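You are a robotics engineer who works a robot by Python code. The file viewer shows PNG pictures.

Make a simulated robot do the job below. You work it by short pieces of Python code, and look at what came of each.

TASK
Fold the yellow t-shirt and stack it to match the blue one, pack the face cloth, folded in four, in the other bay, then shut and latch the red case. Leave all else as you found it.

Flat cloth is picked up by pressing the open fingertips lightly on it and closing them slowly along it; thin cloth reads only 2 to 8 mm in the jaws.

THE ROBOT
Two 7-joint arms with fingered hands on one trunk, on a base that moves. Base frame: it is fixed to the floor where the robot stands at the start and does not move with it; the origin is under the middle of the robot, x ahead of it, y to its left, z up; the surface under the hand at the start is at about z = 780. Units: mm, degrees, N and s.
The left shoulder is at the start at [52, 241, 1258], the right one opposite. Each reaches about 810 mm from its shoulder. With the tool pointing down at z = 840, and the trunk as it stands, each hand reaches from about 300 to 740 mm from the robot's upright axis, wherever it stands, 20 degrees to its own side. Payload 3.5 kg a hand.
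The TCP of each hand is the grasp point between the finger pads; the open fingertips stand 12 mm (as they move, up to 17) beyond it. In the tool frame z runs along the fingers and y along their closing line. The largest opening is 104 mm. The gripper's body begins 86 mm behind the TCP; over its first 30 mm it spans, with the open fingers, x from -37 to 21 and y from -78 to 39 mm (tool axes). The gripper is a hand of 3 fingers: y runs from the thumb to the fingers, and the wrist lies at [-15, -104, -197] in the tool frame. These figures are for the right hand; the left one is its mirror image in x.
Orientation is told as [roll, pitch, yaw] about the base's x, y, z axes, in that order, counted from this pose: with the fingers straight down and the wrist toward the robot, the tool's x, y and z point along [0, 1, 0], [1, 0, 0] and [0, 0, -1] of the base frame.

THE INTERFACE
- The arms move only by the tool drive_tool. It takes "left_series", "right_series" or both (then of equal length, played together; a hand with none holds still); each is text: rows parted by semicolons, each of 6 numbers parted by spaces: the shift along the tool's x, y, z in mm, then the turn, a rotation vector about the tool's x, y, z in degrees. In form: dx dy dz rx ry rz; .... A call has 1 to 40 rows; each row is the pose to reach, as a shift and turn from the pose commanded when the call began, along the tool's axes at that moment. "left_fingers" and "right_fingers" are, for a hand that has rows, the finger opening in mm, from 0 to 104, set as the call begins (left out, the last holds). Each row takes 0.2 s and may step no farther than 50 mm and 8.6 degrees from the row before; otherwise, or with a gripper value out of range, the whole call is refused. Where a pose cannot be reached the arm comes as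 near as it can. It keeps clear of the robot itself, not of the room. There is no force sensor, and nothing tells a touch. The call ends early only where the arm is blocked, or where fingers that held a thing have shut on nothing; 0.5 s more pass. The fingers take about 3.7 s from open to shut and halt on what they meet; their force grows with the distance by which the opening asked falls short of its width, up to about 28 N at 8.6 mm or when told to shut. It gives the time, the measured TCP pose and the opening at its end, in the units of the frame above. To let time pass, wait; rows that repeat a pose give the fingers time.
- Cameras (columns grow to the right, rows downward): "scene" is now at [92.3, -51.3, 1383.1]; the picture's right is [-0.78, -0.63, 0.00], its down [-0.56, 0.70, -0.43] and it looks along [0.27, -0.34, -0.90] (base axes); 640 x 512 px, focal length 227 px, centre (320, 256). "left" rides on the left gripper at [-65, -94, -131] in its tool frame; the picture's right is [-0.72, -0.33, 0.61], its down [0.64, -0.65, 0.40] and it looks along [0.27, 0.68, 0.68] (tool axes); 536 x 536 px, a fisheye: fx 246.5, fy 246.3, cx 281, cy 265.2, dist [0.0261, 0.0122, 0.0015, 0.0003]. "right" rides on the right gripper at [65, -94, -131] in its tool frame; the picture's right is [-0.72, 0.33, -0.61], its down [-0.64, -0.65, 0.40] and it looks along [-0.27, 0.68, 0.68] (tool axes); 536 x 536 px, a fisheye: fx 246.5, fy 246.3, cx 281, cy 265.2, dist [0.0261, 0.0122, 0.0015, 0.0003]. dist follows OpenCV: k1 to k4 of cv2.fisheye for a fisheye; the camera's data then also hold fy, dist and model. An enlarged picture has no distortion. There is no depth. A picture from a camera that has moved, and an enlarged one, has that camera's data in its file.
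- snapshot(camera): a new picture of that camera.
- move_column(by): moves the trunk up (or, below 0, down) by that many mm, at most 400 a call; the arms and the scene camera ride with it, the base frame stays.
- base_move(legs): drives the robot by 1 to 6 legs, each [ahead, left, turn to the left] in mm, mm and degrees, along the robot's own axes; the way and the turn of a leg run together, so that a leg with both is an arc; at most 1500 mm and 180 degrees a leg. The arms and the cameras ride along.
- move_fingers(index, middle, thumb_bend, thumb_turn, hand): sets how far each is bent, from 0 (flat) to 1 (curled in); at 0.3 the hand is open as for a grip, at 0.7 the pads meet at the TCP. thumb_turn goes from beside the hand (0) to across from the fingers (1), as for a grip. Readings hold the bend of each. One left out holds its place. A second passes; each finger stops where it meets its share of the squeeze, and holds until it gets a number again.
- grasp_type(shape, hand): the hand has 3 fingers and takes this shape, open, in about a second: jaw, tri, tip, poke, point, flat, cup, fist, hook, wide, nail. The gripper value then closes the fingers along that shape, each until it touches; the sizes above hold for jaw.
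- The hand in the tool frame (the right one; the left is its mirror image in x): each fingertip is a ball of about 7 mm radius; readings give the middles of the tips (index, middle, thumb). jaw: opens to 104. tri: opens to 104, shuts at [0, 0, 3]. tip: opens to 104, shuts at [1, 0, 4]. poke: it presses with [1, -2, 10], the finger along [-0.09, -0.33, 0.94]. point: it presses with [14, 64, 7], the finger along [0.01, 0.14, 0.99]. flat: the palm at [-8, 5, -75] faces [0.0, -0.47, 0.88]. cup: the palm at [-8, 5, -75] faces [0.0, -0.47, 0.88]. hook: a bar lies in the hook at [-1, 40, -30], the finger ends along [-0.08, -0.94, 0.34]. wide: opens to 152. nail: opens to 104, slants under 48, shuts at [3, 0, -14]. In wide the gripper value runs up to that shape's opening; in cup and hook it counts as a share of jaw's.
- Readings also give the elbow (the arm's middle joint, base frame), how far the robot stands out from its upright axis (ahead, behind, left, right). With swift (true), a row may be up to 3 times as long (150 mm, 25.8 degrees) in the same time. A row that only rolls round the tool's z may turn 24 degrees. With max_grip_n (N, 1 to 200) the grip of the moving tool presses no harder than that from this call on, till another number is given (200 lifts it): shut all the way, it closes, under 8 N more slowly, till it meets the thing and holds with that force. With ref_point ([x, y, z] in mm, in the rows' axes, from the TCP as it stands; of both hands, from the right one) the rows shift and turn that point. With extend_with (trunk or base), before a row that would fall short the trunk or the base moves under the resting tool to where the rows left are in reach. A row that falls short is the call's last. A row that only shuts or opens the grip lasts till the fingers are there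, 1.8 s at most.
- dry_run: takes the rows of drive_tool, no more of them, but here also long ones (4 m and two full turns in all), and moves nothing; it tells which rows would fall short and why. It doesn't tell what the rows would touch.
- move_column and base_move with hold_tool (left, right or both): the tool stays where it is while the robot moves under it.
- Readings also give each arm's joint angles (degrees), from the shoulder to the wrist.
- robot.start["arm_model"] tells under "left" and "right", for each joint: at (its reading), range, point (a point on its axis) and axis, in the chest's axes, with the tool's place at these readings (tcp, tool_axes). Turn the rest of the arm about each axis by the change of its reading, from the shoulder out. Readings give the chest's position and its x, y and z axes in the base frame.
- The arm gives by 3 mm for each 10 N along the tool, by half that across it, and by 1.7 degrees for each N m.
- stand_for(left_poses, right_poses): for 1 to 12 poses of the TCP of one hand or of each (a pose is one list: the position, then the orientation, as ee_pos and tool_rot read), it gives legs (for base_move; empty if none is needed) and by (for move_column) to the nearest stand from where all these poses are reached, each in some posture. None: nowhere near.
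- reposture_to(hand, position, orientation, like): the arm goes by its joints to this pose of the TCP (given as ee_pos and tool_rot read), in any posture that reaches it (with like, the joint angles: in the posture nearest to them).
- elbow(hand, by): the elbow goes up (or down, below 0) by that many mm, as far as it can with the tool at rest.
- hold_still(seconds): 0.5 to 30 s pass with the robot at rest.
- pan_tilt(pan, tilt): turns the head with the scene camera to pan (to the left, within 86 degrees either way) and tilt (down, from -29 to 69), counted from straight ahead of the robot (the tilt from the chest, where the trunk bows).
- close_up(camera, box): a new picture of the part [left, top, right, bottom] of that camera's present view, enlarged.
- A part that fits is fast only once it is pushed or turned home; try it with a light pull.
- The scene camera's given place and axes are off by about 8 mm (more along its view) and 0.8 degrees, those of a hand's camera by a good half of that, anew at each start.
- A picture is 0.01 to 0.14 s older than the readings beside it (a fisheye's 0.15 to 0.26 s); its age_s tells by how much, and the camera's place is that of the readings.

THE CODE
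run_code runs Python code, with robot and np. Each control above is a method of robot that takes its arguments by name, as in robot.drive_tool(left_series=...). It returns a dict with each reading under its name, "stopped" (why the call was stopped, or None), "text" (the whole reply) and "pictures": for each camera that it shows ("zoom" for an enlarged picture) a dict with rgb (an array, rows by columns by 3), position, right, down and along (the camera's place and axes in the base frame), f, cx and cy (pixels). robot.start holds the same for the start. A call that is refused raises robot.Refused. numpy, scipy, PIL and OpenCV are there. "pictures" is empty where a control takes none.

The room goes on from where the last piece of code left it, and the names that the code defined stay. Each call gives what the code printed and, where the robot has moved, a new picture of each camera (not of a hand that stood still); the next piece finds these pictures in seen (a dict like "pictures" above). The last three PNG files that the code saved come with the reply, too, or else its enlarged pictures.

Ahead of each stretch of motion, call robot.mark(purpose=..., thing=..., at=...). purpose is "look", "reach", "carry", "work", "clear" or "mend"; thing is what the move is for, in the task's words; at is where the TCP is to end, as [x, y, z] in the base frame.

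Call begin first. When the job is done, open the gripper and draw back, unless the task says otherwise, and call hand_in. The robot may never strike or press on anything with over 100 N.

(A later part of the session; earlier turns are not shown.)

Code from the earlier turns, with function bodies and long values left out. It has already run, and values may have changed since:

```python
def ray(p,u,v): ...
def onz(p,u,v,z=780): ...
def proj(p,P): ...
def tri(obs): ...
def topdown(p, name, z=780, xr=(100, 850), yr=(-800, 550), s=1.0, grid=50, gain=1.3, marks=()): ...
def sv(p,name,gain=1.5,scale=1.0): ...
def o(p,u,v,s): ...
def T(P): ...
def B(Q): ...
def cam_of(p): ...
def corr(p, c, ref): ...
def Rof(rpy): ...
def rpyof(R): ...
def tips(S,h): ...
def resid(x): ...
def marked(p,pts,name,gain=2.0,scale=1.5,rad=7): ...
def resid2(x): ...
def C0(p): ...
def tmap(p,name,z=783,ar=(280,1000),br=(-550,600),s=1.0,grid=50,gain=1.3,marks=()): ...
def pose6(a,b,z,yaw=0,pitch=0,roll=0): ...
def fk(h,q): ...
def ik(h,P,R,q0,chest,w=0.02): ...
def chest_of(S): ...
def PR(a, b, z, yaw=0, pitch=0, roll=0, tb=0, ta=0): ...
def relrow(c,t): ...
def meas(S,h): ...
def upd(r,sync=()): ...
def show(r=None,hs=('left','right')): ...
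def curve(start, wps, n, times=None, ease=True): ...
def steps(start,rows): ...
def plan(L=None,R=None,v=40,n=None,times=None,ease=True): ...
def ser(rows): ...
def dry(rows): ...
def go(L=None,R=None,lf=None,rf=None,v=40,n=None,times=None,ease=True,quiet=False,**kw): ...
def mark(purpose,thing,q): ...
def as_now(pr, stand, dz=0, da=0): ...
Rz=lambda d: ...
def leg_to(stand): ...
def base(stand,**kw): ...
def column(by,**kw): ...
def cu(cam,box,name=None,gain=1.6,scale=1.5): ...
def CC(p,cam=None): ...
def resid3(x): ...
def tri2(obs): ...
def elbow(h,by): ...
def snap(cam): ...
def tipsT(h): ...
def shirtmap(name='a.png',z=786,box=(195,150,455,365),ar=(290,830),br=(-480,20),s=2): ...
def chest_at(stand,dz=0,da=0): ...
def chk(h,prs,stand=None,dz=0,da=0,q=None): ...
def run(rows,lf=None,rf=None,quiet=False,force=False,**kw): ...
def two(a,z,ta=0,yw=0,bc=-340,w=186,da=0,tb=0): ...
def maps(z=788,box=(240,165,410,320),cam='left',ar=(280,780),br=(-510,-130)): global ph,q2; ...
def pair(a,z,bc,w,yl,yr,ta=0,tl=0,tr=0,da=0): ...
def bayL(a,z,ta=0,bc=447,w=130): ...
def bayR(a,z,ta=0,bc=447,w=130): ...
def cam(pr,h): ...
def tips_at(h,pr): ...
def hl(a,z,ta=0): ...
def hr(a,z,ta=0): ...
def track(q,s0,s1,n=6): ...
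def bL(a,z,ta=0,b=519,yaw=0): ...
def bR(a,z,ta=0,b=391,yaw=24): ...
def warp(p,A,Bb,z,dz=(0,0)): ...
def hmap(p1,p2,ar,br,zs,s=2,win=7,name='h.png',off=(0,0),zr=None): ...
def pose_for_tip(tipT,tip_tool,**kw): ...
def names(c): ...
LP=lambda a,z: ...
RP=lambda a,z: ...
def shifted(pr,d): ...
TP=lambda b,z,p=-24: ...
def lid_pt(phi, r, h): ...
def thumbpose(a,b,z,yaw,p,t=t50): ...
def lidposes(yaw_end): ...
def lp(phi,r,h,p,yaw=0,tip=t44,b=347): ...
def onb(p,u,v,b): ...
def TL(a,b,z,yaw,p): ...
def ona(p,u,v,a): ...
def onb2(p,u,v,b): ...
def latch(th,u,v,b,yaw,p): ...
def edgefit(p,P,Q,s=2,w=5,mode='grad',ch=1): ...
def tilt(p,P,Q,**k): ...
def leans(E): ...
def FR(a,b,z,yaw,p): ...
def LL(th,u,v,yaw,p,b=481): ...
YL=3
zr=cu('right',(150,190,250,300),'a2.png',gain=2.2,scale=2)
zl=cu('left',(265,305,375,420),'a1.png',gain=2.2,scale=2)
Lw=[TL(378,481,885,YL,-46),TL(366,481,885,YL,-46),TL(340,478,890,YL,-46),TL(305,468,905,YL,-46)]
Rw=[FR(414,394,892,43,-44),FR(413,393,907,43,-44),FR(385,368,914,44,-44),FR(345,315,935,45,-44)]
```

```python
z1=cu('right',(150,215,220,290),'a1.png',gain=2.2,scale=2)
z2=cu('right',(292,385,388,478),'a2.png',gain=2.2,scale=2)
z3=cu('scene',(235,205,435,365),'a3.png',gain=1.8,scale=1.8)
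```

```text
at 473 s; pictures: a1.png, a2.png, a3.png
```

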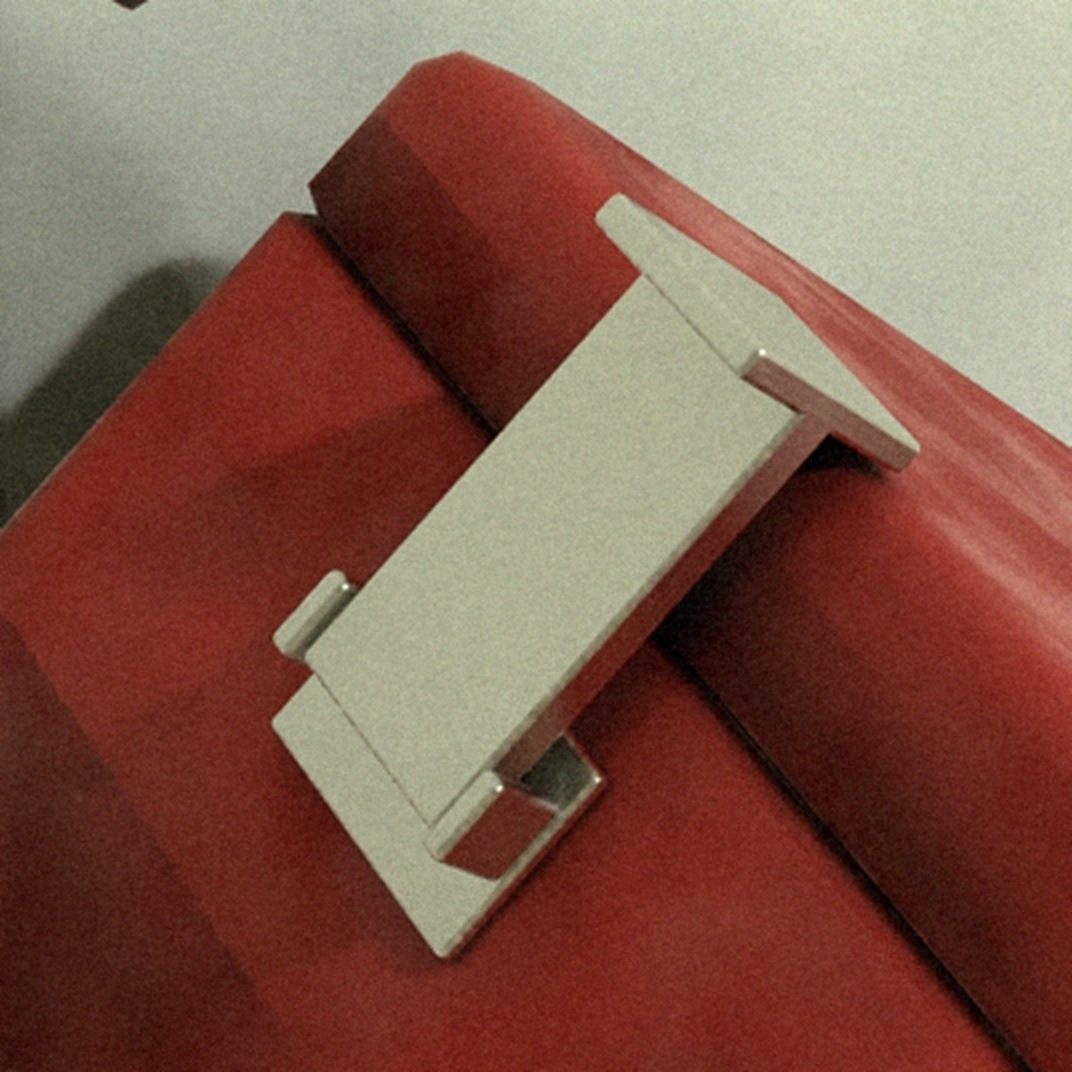

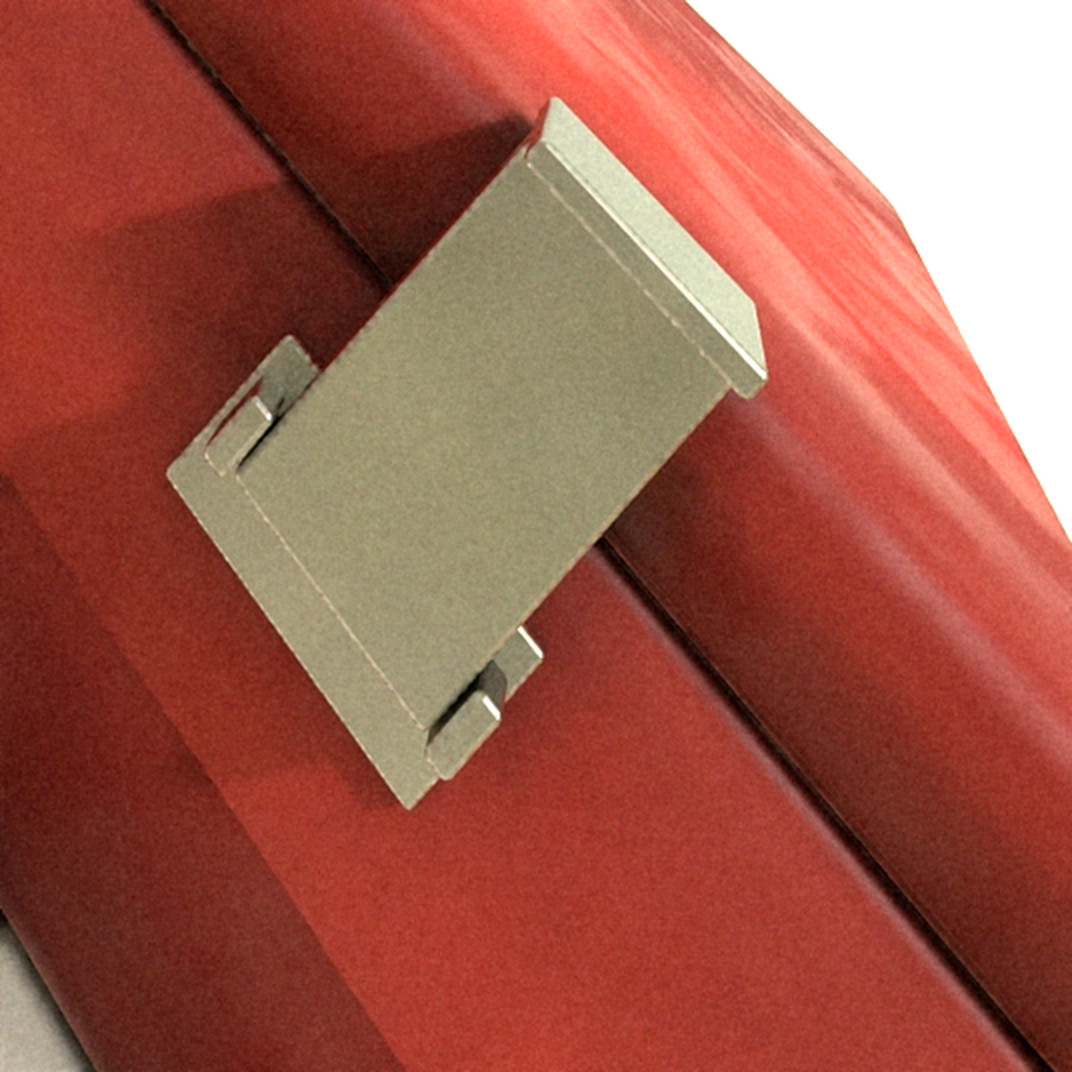

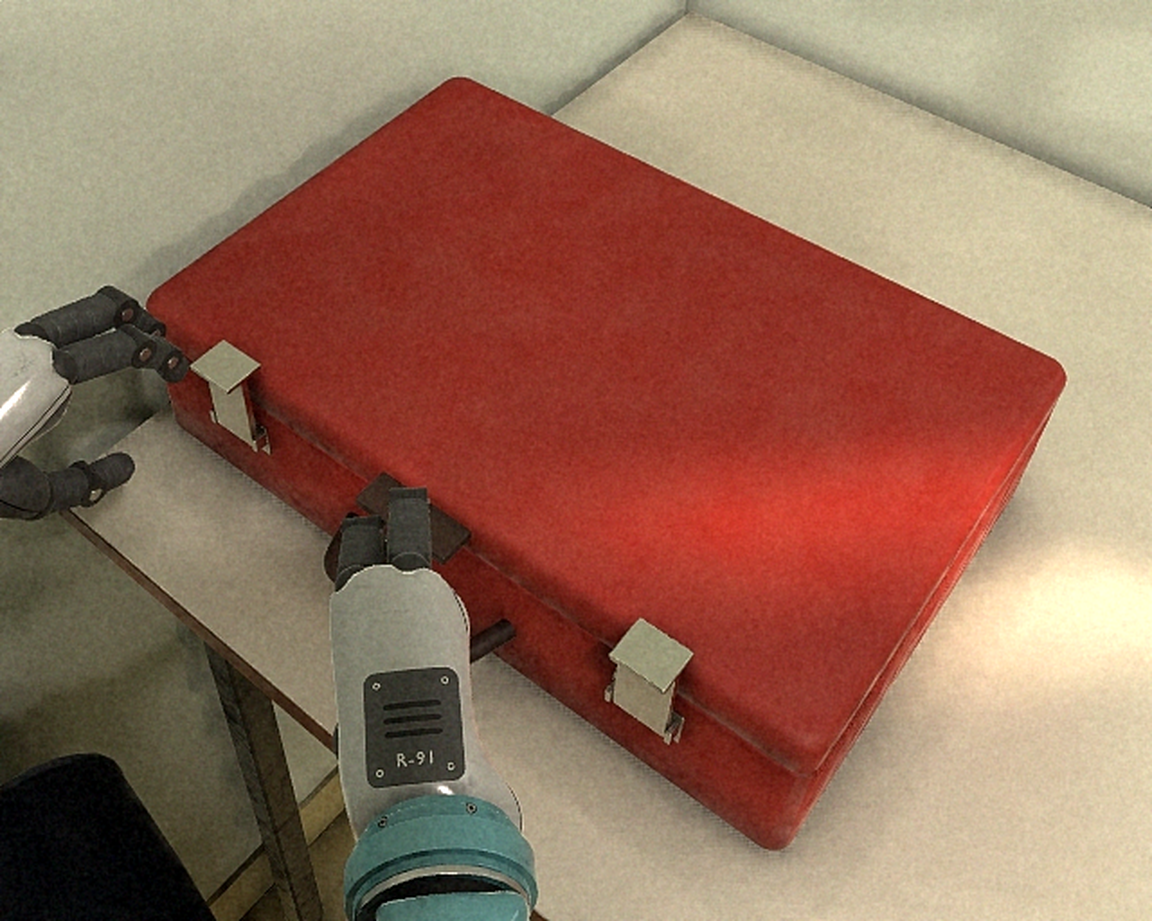

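```python
N=leans({'left lever inner':(z1,(570,725),(828,437)),'left plate':(z1,(455,955),(606,783)),'left lever left':(z1,(360,587),(641,275))})
Lw=[TL(275,445,955,6,-44),TL(255,415,1005,10,-42)]
Rw=[FR(325,240,995,40,-43),FR(315,150,1045,35,-42)]
chk('left',Lw); chk('right',Rw)
rows=plan(Lw,Rw,v=25); dry(rows)
```

```text
left lever inner lean toward robot -0.1 sd 0.17
left plate lean toward robot 0.4 sd 0.02
left lever left lean toward robot -0.2 sd 0.07
   left err 0.0 q [-11, 52, -11, 117, -9, -7, 54] elbow [-194.3  416.3 1092.3] wrist [  80.9  439.7 1046.9] cam [ 142.5  365.7 1006.5]
   left err 0.0 q [-18, 56, -5, 134, -7, -23, 56] elbow [-213.9  419.4 1111.2] wrist [  65.   396.8 1103.6] cam [ 130.2  327.  1061.3]
   right err 0.0 q [31, 10, -89, 114, -51, -87, 76] elbow [ 298.7 -156.7 1012.9] wrist [ 153.2   79.4 1051.2] cam [ 142.2  174.7 1009.8]
   right err 0.0 q [27, 16, -91, 135, -58, -100, 65] elbow [ 294.8 -198.9 1007.1] wrist [ 130.7    5.6 1105.3] cam [ 127.4  101.1 1063. ]
right hand would fall short: row 5, 6, 7, 8, 9, 10, 11 (row 5: the arm would meet the robot's body; short by 22.0 mm and 1.0 degrees; the last pose is in reach with the trunk moved by 150.0 mm; with extend_with the robot looks for a place from which the rows are in reach)
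left fingertips at the last pose, as now bent (base frame): [[404.0, 315.0, 1043.0], [406.0, 332.0, 1043.0], [361.0, 326.0, 1005.0]]
right fingertips at the last pose, as now bent (base frame): [[341.0, 63.0, 1045.0], [347.0, 47.0, 1045.0], [301.0, 43.0, 1006.0]]
at 473 s; pictures: scene
```

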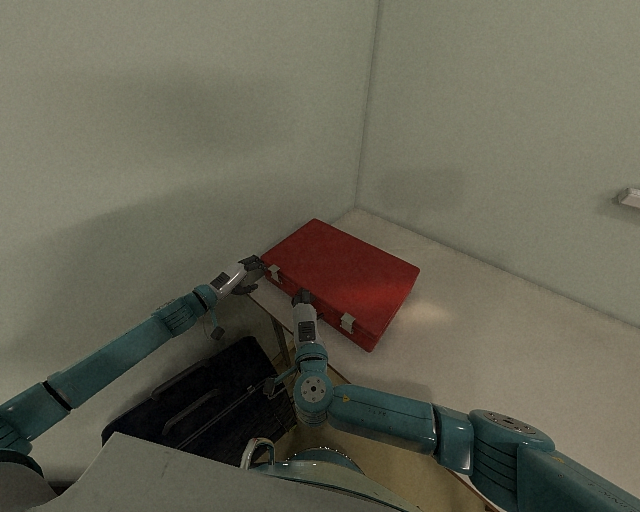

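```python
Lw=[TL(280,448,955,6,-43),TL(270,420,1005,10,-38)]
Rw=[FR(350,262,990,52,-41),FR(370,195,1045,60,-36)]
chk('left',Lw); chk('right',Rw)
rows=plan(Lw,Rw,v=22); dry(rows); print(len(rows['left']))
```

```text
left err 0.0 q [-9, 54, -13, 117, -8, -8, 55] elbow [-187.9  424.3 1096.5] wrist [  87.5  442.9 1050.3] cam [ 148.4  368.8 1008.9]
   left err 0.0 q [-8, 61, -13, 132, -2, -29, 56] elbow [-189.2  446.4 1125.2] wrist [  87.3  403.1 1116.7] cam [ 149.4  332.7 1070.8]
   right err 0.0 q [40, 17, -89, 115, -38, -72, 78] elbow [ 350.3 -174.8 1042.4] wrist [ 216.6   70.9 1054.3] cam [ 185.1  160.6 1011.2]
   right err 0.0 q [50, 36, -86, 137, -18, -69, 72] elbow [ 405.2 -249.4 1100.8] wrist [ 267.8   -7.2 1129.4] cam [ 222.1   73.9 1081.9]
every row is in reach
left fingertips at the last pose, as now bent (base frame): [[422.0, 315.0, 1040.0], [424.0, 332.0, 1040.0], [377.0, 326.0, 1005.0]]
right fingertips at the last pose, as now bent (base frame): [[404.0, 89.0, 1045.0], [415.0, 76.0, 1045.0], [373.0, 51.0, 1011.0]]
11
at 473 s; pictures: scene
```

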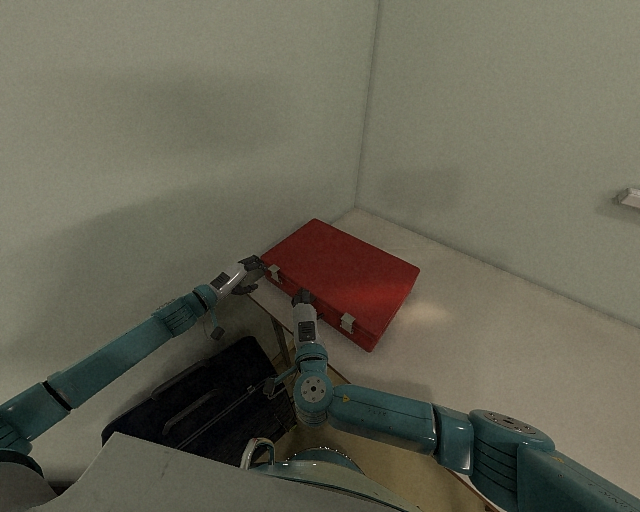

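```python
mark('clear','red case',T(Rw[-1][0]))
r=run(rows,100,100,False)
print(tipsT('left')); print(tipsT('right'))
z3=cu('scene',(200,170,520,426),'a3.png',gain=1.6,scale=1.8)
```

```text
left tcp [ 289.6  424.3 1025.7] err [-0.9  0.7  0.2] rpyT [ -0.1 -37.8  10.2] w 94.1 elbow [-188.6  450.  1131. ] q [-7, 62, -14, 132, -3, -29, 58]
right tcp [ 354.   174.3 1031.2] err [-1.   0.4  0. ] rpyT [  0.  -35.9  59.7] w 97.0 elbow [ 399.4 -249.9 1094. ] q [48, 35, -84, 137, -18, -69, 70]
t 476.5 base [  9.3 -12.3] 28.2 chest [  34.4   -1.2 1283.6] travel [-377.0, 377.0]
[[ 335.7  426.3 1058. ]
 [ 335.1  444.1 1057.4]
 [ 245.6  416.8  988.6]]
[[ 372.1  217.9 1060. ]
 [ 387.7  210.7 1061.5]
 [ 330.5  135.   996. ]]
at 477 s; pictures: scene, right, left, a3.png
```

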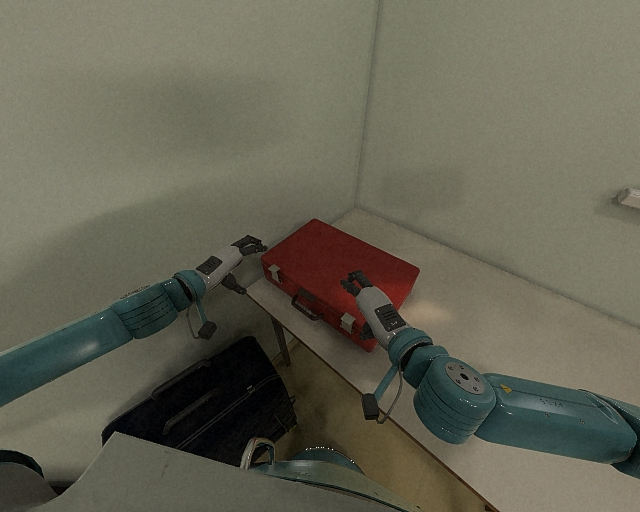

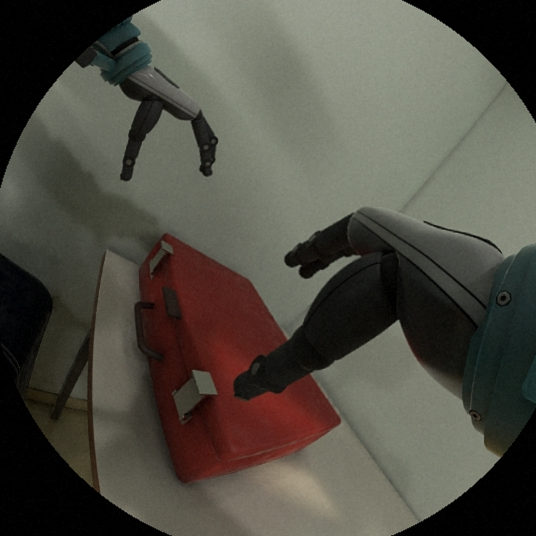

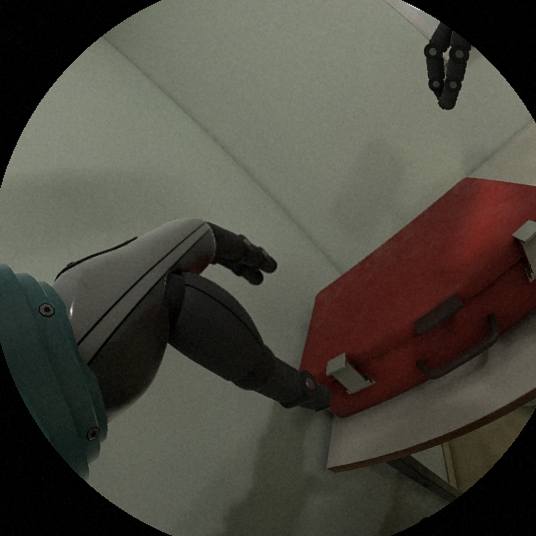

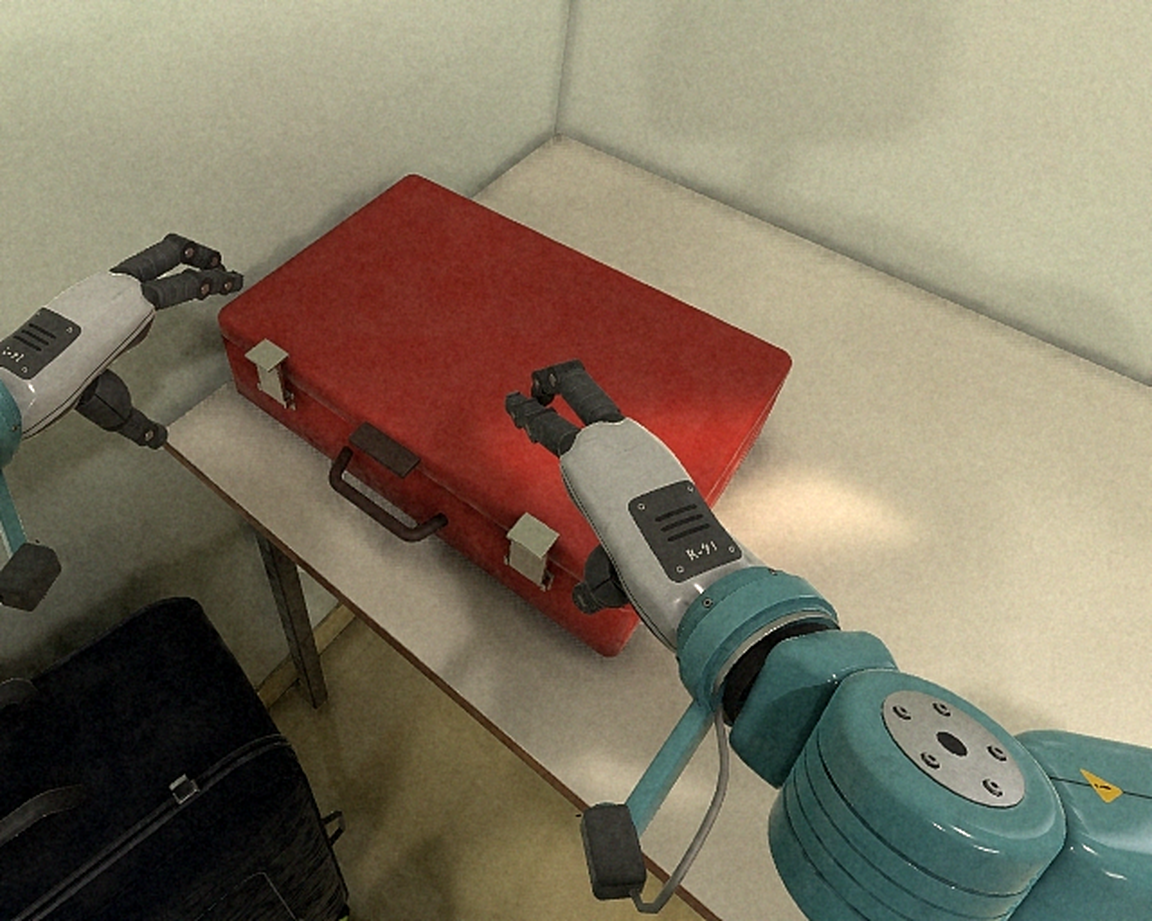

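```python
z2=cu('right',(160,360,230,432),'a2.png',gain=2.2,scale=2)
z1=cu('right',(170,370,350,500),'a1.png',gain=2.0,scale=2)
```

```text
at 477 s; pictures: a2.png, a1.png
```

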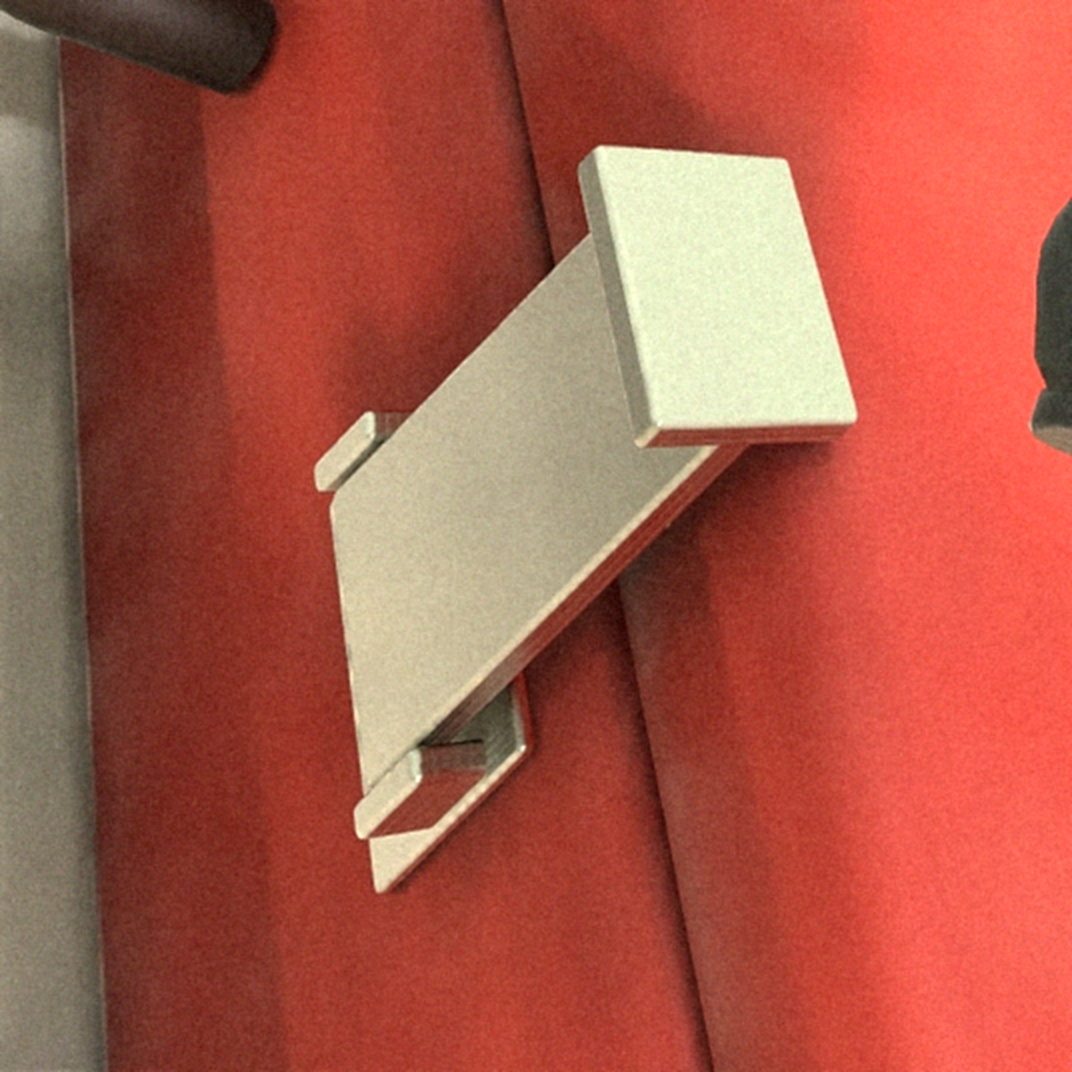

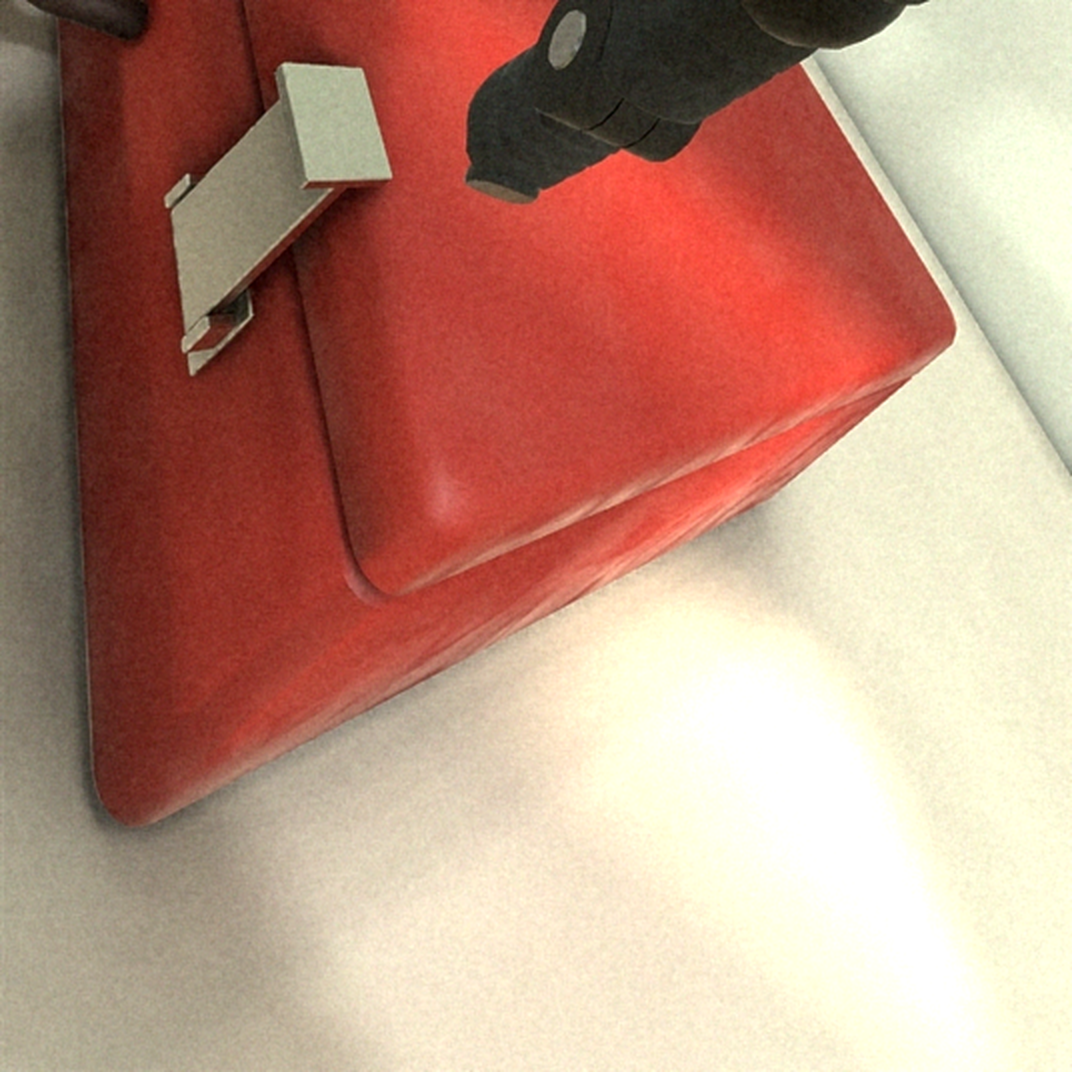

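Request:
hand_in()

```text
Handed in.
```

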